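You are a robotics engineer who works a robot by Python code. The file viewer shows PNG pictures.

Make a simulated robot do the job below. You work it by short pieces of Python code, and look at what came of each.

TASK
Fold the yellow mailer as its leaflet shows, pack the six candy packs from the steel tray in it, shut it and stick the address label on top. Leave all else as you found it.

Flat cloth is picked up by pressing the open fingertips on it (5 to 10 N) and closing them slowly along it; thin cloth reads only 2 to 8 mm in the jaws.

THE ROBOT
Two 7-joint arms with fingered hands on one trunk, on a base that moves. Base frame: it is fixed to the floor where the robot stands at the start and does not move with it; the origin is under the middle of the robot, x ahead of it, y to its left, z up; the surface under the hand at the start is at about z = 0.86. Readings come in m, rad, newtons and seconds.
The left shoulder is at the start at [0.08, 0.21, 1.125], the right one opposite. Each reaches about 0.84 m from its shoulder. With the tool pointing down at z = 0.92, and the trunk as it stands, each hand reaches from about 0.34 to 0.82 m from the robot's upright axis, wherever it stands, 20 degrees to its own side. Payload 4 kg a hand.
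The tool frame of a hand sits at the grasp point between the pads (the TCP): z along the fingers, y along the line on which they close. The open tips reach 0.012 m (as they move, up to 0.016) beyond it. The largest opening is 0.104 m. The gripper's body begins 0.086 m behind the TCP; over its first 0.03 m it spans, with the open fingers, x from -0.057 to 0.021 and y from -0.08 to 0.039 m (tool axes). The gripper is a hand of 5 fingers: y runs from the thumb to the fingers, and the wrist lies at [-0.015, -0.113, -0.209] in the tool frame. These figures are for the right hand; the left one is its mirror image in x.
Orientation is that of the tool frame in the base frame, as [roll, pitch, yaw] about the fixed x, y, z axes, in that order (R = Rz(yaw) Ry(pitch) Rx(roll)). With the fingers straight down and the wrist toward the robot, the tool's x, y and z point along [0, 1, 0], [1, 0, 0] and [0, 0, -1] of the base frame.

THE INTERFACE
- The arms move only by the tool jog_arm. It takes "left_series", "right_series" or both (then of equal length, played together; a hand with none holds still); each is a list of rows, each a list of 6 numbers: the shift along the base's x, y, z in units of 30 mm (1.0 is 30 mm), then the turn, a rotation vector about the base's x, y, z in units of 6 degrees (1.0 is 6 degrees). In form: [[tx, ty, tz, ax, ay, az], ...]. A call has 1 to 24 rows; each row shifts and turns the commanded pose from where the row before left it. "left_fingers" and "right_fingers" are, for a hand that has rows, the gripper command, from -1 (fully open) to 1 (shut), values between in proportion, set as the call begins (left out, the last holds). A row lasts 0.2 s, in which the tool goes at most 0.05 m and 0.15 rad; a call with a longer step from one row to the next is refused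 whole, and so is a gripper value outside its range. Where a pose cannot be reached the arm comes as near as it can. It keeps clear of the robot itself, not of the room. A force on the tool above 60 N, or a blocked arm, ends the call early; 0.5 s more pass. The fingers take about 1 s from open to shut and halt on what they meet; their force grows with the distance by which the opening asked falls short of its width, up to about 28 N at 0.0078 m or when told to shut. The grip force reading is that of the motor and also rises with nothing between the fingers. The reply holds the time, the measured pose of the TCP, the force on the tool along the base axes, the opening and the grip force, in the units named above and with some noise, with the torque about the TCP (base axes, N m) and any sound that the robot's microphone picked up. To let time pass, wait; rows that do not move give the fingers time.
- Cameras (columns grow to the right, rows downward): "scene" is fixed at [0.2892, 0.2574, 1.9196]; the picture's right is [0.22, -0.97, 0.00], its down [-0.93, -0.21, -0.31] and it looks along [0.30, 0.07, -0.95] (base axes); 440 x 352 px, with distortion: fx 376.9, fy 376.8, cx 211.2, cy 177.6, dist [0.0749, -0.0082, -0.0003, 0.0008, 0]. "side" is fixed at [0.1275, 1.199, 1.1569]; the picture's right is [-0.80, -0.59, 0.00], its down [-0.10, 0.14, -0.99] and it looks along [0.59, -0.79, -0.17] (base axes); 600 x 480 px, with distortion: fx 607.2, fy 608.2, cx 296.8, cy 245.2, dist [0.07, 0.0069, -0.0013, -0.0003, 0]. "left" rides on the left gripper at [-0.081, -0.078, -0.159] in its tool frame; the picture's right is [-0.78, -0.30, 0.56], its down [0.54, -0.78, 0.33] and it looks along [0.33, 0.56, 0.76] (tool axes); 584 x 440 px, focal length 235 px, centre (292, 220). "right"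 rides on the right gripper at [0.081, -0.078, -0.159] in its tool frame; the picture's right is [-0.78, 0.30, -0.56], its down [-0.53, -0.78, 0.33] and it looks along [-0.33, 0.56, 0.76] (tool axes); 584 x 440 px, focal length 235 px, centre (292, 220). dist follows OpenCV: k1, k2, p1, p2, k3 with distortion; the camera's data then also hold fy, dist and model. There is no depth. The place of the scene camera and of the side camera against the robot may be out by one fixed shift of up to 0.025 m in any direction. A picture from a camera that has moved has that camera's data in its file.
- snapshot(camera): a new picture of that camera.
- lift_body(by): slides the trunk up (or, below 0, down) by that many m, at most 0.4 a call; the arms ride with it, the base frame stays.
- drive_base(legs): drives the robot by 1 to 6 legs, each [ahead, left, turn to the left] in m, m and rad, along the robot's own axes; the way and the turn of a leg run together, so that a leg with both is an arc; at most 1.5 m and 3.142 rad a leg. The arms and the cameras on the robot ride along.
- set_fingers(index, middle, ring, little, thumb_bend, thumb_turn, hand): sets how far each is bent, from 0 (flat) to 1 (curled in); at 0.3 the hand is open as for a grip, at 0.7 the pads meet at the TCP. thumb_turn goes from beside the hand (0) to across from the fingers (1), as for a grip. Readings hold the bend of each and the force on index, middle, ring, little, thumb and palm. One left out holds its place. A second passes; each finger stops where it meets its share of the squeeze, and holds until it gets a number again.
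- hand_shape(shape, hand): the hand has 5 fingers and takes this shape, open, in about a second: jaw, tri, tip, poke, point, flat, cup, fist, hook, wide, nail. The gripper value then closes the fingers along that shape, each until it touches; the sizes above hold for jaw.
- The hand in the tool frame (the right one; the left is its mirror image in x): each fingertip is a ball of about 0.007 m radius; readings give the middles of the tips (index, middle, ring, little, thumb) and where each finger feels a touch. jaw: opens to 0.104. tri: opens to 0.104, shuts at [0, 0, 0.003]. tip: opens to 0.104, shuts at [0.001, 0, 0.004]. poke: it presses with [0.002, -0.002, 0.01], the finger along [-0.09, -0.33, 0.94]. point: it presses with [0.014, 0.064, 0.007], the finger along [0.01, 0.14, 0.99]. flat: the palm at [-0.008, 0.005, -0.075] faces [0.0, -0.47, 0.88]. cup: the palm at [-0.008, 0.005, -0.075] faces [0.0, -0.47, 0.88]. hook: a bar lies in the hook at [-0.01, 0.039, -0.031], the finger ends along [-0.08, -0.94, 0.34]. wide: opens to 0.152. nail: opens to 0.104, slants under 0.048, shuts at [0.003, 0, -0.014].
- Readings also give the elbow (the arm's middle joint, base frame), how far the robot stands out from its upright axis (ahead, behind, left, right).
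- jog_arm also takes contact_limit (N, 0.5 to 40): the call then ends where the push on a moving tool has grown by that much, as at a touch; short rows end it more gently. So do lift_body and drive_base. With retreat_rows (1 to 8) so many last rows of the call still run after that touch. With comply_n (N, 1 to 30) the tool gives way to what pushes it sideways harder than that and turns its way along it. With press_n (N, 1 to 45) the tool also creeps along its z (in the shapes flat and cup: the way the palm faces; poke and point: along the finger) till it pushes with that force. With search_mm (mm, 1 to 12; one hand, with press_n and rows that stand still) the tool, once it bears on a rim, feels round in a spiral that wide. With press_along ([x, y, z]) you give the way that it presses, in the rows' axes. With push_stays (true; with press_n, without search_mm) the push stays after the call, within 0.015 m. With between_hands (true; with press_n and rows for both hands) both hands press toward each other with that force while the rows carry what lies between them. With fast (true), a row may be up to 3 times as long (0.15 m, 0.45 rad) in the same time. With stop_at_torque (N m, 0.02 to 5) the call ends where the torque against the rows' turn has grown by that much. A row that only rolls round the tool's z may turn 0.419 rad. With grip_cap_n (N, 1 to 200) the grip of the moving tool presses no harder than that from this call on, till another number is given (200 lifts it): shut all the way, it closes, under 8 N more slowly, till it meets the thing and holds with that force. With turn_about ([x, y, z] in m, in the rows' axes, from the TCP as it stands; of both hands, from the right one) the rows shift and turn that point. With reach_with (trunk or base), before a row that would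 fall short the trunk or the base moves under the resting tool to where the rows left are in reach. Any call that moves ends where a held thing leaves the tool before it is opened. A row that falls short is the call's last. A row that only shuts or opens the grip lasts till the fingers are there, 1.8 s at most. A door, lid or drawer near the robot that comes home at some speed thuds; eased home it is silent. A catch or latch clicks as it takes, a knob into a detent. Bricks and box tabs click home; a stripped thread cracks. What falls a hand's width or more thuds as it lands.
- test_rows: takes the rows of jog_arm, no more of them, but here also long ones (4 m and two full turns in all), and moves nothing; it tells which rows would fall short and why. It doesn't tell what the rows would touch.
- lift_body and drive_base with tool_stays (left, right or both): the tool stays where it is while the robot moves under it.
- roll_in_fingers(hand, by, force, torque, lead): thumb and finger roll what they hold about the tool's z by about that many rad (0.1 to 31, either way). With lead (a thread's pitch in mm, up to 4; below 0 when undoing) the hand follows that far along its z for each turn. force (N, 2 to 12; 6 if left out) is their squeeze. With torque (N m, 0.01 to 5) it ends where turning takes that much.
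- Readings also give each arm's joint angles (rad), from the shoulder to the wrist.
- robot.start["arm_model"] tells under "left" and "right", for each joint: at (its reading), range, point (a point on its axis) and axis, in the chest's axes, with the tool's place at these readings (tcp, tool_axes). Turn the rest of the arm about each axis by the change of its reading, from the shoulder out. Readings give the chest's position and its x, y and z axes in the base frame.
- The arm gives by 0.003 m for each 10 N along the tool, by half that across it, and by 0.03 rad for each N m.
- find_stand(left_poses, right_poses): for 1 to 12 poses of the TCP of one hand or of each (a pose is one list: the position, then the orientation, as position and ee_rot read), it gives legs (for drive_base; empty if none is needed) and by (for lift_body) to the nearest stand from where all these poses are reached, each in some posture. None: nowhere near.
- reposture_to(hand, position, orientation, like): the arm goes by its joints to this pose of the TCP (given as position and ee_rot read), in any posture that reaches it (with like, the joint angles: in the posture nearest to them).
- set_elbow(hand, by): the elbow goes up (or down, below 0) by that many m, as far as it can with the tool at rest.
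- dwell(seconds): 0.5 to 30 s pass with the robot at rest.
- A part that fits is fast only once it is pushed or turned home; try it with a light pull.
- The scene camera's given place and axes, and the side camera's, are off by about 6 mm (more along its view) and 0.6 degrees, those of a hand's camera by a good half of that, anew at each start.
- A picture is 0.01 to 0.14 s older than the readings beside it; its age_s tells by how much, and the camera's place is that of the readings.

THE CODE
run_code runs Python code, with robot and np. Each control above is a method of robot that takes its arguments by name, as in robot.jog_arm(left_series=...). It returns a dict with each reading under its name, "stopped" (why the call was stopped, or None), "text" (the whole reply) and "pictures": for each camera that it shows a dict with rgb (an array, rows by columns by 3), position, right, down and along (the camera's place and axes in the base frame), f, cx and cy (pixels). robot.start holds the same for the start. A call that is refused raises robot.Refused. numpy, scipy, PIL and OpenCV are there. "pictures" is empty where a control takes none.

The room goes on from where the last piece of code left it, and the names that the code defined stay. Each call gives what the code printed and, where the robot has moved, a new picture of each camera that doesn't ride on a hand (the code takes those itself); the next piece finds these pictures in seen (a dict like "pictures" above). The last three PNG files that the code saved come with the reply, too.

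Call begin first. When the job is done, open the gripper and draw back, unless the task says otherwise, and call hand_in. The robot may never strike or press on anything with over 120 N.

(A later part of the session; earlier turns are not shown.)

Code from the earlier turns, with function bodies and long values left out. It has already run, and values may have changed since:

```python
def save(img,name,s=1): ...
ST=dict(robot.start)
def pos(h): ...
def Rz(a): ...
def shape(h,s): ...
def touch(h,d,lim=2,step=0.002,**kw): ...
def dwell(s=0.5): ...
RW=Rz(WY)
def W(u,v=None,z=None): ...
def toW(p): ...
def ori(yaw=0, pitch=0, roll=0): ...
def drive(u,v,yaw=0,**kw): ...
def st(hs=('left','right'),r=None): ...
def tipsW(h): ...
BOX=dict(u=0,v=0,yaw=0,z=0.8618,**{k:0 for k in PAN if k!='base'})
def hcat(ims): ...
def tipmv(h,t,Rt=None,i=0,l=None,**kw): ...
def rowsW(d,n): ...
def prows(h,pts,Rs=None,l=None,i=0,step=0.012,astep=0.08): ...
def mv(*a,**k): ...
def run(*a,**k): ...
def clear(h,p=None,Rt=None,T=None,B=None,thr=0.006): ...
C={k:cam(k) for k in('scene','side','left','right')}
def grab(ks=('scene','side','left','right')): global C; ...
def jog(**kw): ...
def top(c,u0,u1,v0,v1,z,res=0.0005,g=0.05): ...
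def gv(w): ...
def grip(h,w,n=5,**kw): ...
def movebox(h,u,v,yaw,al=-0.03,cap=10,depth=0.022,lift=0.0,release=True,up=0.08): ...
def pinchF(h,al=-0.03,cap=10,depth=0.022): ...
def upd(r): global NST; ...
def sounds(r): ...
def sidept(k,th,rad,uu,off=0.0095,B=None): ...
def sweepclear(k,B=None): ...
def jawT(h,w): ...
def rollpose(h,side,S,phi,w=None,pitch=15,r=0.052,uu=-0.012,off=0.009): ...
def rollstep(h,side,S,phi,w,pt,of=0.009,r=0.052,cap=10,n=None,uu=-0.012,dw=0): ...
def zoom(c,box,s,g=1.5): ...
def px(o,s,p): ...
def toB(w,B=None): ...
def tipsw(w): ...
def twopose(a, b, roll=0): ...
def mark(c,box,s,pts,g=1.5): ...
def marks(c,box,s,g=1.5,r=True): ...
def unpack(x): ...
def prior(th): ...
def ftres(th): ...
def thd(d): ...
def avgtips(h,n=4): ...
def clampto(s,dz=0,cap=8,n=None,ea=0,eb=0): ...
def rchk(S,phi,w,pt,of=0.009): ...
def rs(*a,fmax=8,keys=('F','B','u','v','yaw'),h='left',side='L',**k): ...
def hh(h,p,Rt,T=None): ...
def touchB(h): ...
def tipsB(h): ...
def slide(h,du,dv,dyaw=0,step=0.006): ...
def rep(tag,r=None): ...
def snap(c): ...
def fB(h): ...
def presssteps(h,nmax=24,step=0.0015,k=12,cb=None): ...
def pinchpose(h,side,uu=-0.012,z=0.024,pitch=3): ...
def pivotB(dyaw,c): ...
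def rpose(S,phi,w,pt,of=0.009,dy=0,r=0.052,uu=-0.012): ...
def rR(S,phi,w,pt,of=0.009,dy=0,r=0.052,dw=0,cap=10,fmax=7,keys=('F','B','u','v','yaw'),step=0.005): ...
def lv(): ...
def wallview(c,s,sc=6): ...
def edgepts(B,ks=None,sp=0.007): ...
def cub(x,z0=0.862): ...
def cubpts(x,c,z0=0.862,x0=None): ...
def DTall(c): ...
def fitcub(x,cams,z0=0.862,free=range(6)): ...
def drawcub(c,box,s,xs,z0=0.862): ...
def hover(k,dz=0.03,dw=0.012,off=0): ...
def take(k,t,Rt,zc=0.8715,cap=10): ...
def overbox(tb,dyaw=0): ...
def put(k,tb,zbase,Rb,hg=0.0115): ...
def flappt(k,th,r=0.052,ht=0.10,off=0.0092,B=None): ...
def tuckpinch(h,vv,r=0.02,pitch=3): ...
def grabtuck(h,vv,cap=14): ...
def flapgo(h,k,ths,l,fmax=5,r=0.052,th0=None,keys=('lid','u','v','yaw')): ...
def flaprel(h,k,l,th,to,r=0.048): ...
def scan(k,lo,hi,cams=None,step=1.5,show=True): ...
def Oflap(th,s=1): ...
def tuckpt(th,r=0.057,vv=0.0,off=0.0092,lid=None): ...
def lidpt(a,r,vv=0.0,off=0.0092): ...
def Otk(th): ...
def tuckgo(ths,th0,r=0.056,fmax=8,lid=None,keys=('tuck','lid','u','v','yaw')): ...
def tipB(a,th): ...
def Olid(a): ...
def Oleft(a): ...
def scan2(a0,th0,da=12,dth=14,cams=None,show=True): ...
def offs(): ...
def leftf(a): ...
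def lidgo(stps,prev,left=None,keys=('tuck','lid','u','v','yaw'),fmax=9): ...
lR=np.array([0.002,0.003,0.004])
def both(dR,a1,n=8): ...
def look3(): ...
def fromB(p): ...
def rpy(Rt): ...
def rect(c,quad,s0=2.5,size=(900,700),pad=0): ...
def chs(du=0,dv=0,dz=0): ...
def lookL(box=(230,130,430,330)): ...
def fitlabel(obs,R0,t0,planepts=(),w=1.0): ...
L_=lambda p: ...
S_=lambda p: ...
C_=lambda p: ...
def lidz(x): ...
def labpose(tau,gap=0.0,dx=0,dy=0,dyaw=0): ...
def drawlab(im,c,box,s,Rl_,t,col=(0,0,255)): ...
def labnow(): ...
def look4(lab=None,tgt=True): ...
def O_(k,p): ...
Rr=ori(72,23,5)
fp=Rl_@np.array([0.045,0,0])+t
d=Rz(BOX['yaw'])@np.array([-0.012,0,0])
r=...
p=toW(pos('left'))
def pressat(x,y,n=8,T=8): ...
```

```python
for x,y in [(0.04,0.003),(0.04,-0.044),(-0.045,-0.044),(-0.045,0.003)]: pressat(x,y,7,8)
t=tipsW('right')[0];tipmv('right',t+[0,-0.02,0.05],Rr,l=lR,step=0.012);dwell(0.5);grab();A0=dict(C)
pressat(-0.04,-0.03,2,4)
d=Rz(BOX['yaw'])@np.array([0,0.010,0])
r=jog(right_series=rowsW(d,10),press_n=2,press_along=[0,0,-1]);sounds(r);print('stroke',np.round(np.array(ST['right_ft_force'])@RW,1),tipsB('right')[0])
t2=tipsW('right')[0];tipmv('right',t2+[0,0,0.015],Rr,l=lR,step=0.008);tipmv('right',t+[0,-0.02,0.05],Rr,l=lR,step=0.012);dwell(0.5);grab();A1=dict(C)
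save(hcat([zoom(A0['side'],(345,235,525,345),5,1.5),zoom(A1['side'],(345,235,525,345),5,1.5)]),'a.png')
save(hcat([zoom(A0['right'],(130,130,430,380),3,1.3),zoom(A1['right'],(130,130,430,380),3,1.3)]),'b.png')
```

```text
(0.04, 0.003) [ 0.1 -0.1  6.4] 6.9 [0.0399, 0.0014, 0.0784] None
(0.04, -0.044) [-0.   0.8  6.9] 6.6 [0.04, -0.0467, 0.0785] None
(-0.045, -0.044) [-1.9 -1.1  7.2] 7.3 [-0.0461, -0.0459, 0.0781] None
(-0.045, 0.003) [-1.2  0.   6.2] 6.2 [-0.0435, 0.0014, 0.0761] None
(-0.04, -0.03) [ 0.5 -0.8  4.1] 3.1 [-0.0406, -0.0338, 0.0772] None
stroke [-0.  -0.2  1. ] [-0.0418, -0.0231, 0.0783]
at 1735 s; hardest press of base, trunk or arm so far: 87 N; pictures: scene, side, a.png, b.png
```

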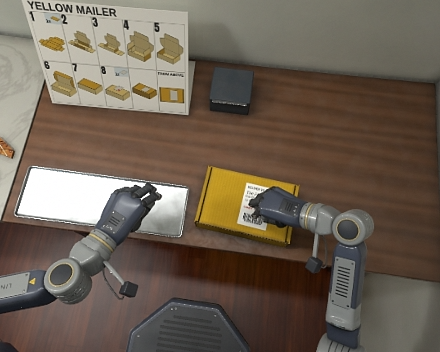

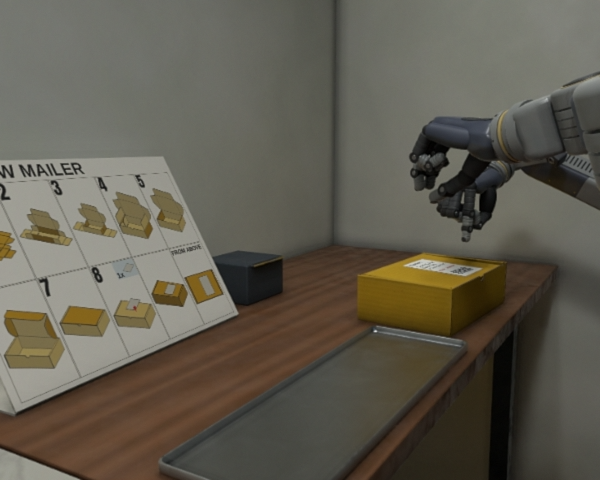

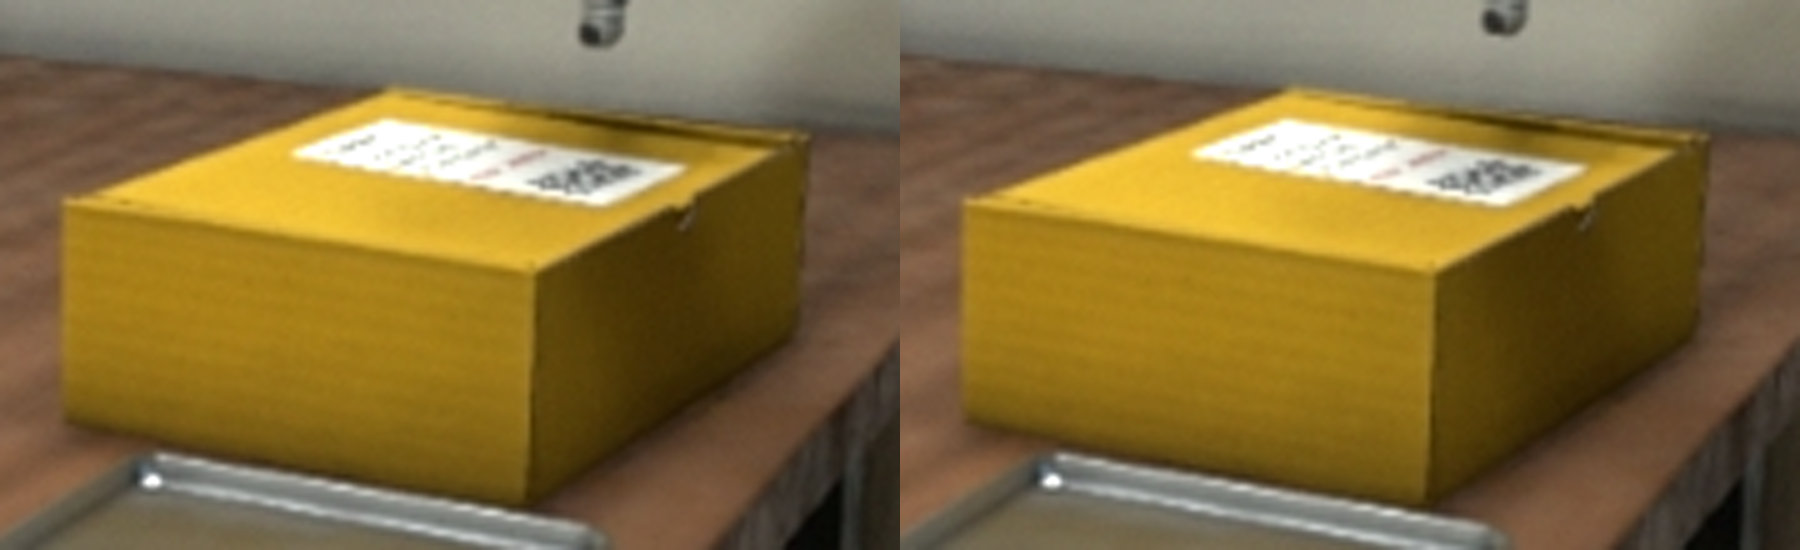

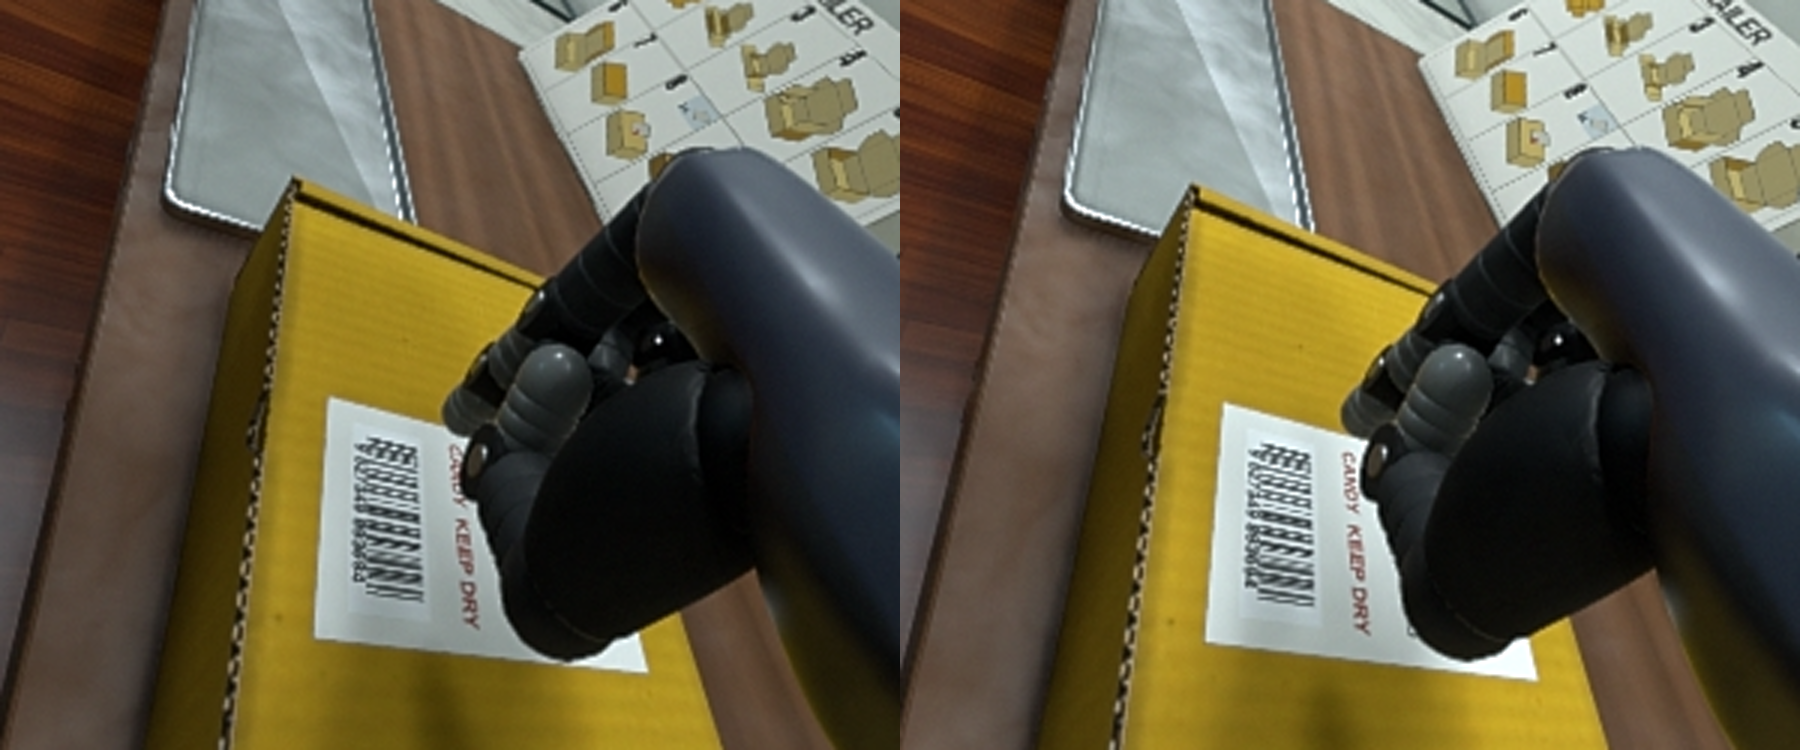

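```python
pressat(0.042,-0.021,5,5)
d=Rz(BOX['yaw'])@np.array([-0.088,0,0])
r=jog(right_series=rowsW(d,22),press_n=5,press_along=[0,0,-1]);sounds(r);print('rub',np.round(np.array(ST['right_ft_force'])@RW,1),tipsB('right')[0],r['stopped'])
pressat(-0.003,-0.021,10,10)
t=tipsW('right')[0];run('right',prows('right',[t+[0,0,0.03],np.array([-0.08,0.0,1.10])],[Rr,ori(40,25,0)],lR,step=0.02))
mv('left',W(-0.10,0.46,1.12),ori(-20,30,0),quiet=True)
shape('right','jaw');shape('left','jaw')
jog(left_series=[[0]*6]*6,right_series=[[0]*6]*6,left_fingers=-1.0,right_fingers=-1.0)
dwell(20);grab();st()
save(hcat([zoom(C['scene'],(185,150,315,260),7,1.1),zoom(C['side'],(345,225,525,345),5,1.5)]),'a.png')
save(hcat([zoom(C['left'],(0,0,584,440),1.5,1.2),zoom(C['right'],(0,0,584,440),1.5,1.2)]),'b.png')
save(hcat([zoom(robot.start['pictures']['scene'],(0,0,440,352),2,1.0),zoom(C['scene'],(0,0,440,352),2,1.0)]),'c.png')
```

```text
(0.042, -0.021) [-0.4 -2.5  6.5] 6.2 [0.0413, -0.0247, 0.0804] None
rub [1.5 0.3 3. ] [-0.0451, -0.0224, 0.0773] None
(-0.003, -0.021) [-1.1 -0.3  9.4] 9.7 [-0.0046, -0.0247, 0.0788] None
  left tcpW [-0.1005  0.4603  1.1202] F [ 0.9 -0.9  1. ] ff [0.1, 0.0, 0.1, 0.1, 0.0, 0.1] w 0.1029 elbW [-0.41  0.82  1.27] q [ 1.33  1.71 -1.52  2.43  0.62 -0.79  1.26]
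  right tcpW [-0.0814 -0.0034  1.0975] F [-0.8  0.3  0.3] ff [0.1, 0.1, 0.0, 0.0, 0.1, 0.0] w 0.104 elbW [-0.4  -0.09  1.  ] q [ 1.23  0.79 -0.57  1.79  1.48 -1.62 -0.61]
at 1780 s; hardest press of base, trunk or arm so far: 87 N; pictures: scene, side, a.png, b.png, c.png
```

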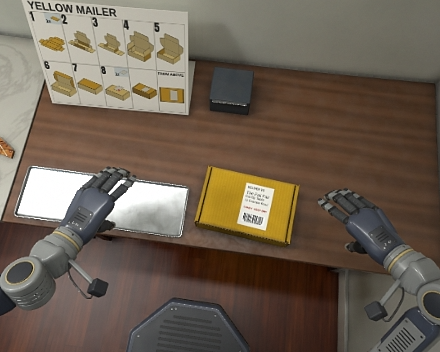

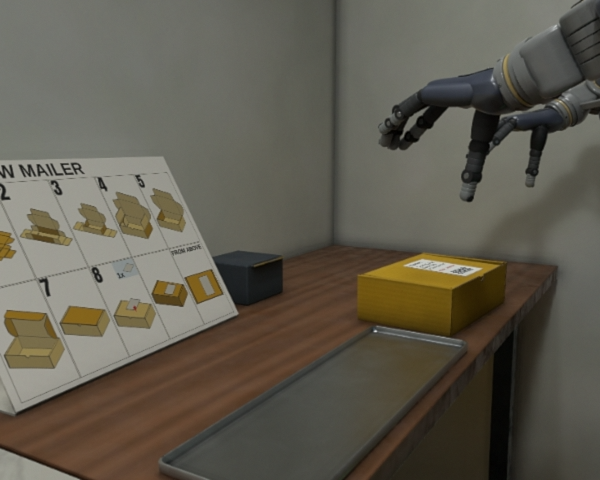

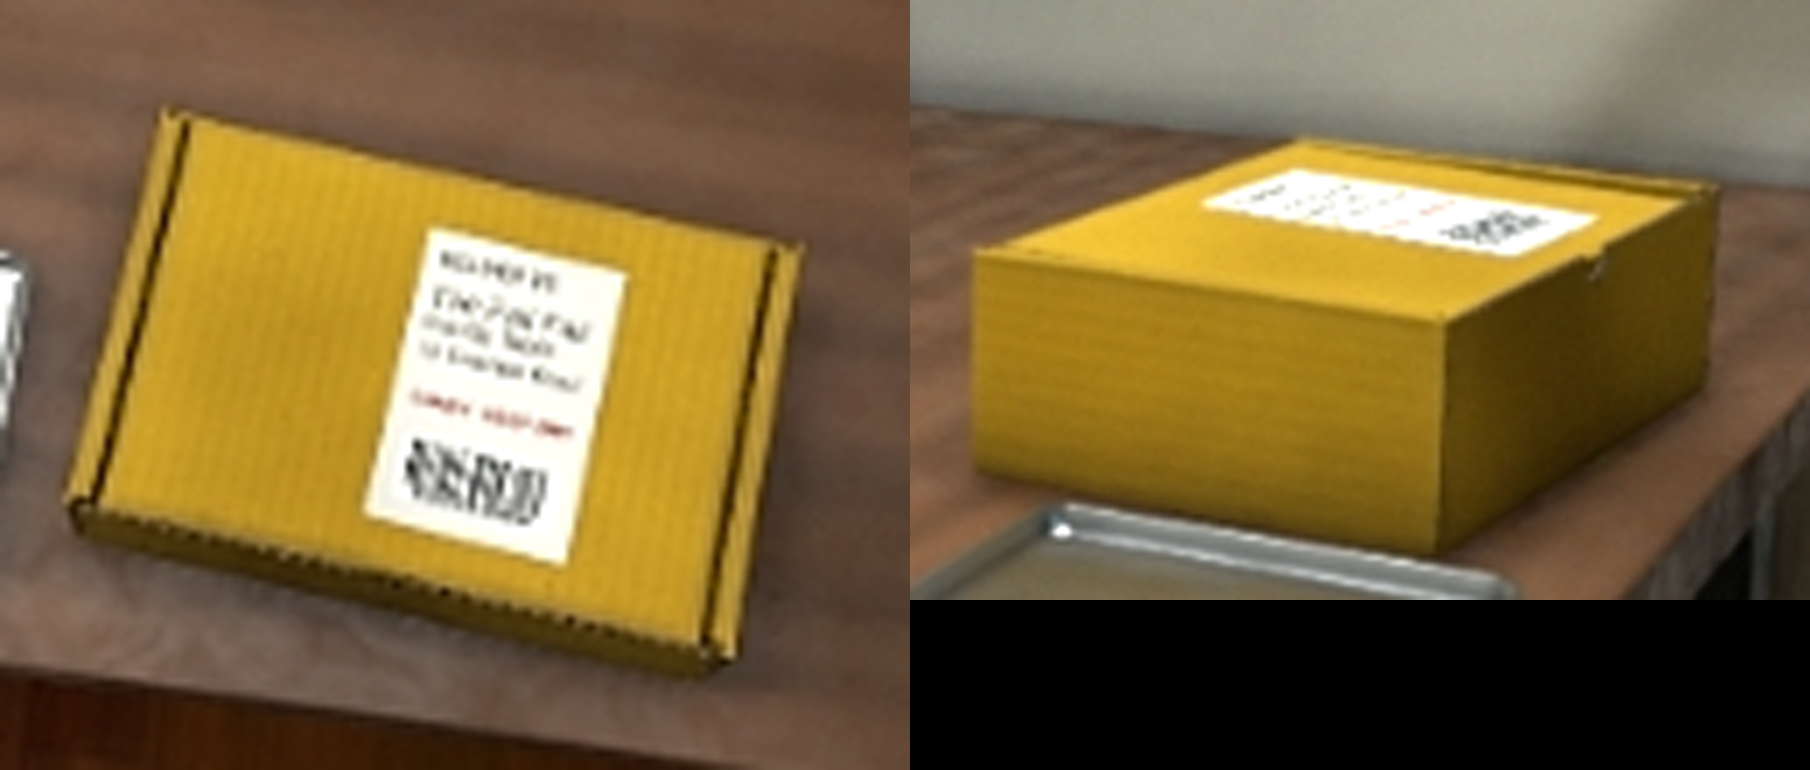

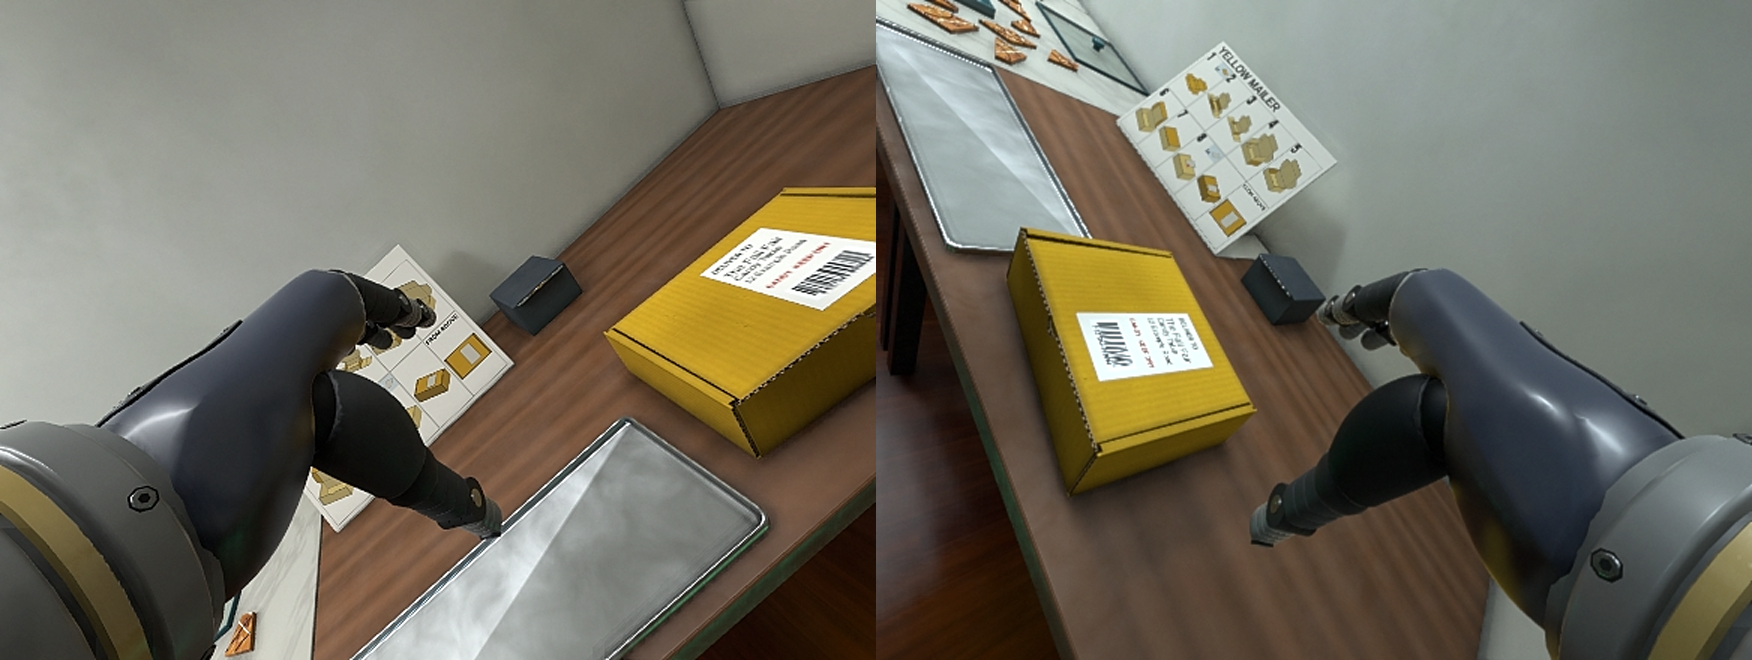

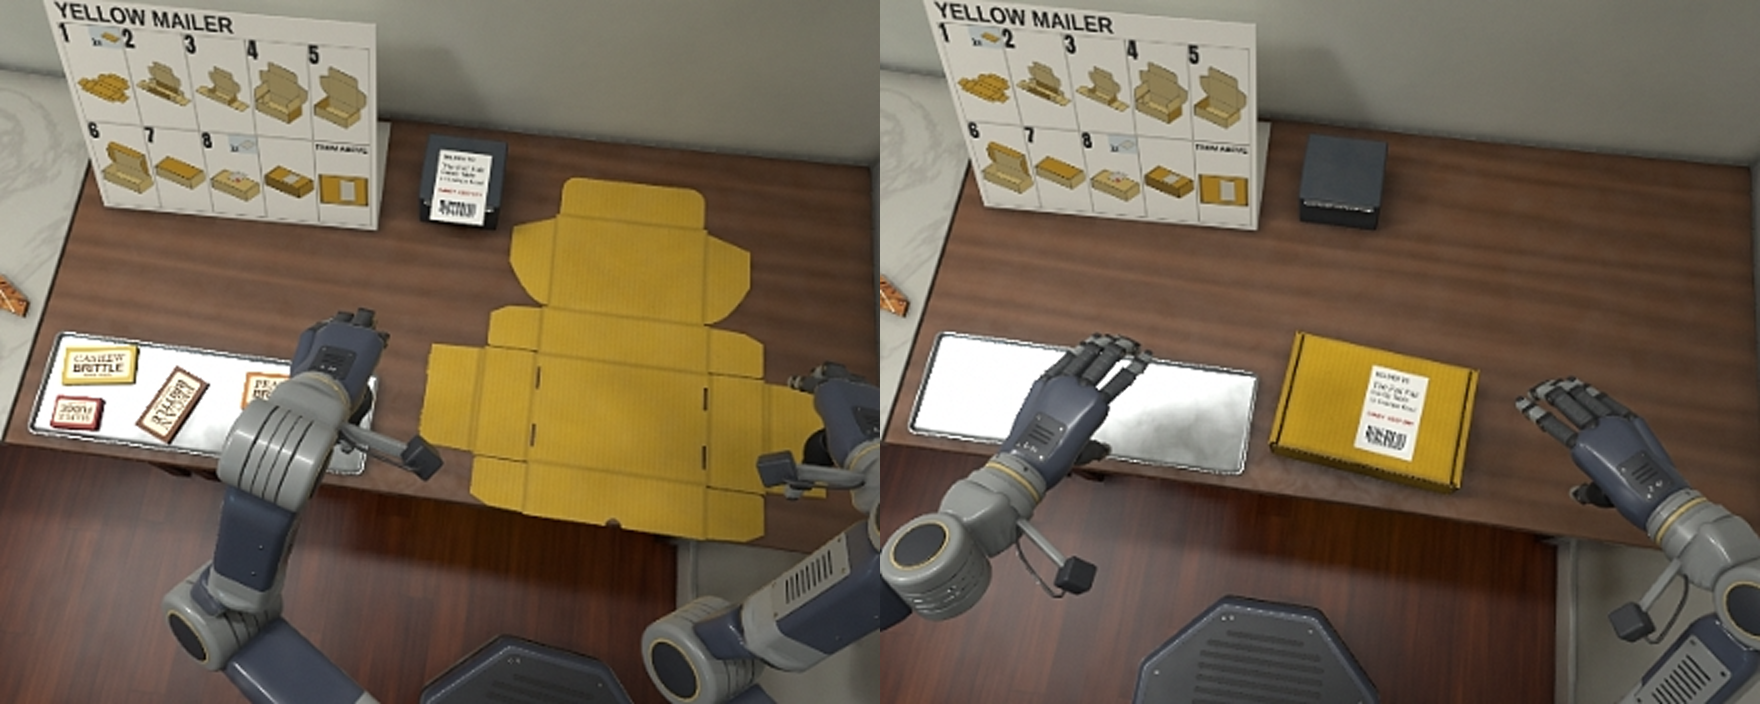

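```python
drive(-0.64,0.32,0);dwell(2);st()
```

```text
base [-0.639  0.315  0.015] None
  left tcpW [-0.2004  0.461   1.1197] F [-0.3  0.   0.9] ff [0.1, 0.1, 0.0, 0.0, 0.0, 0.1] w 0.1029 elbW [-0.51  0.82  1.27] q [ 1.33  1.71 -1.52  2.43  0.62 -0.79  1.26]
  right tcpW [-0.1808 -0.0013  1.0959] F [-0.  -0.5  0.6] ff [0.0, 0.1, 0.0, 0.0, 0.1, 0.0] w 0.104 elbW [-0.5  -0.08  1.01] q [ 1.23  0.79 -0.57  1.79  1.48 -1.62 -0.61]
at 1784 s; hardest press of base, trunk or arm so far: 87 N; pictures: scene, side
```

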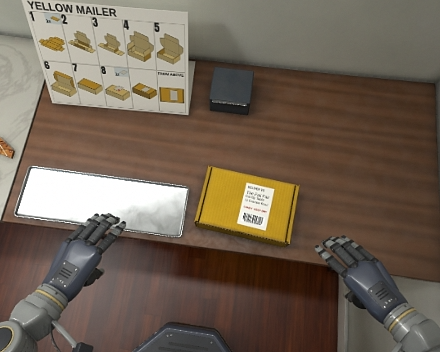

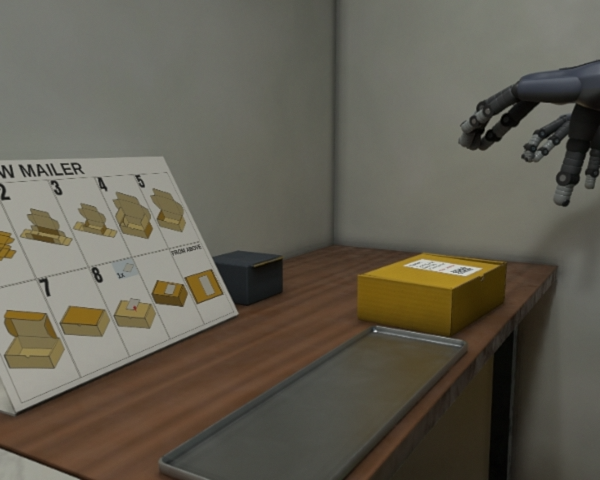

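Request:
hand_in()

```text
Handed in.
```

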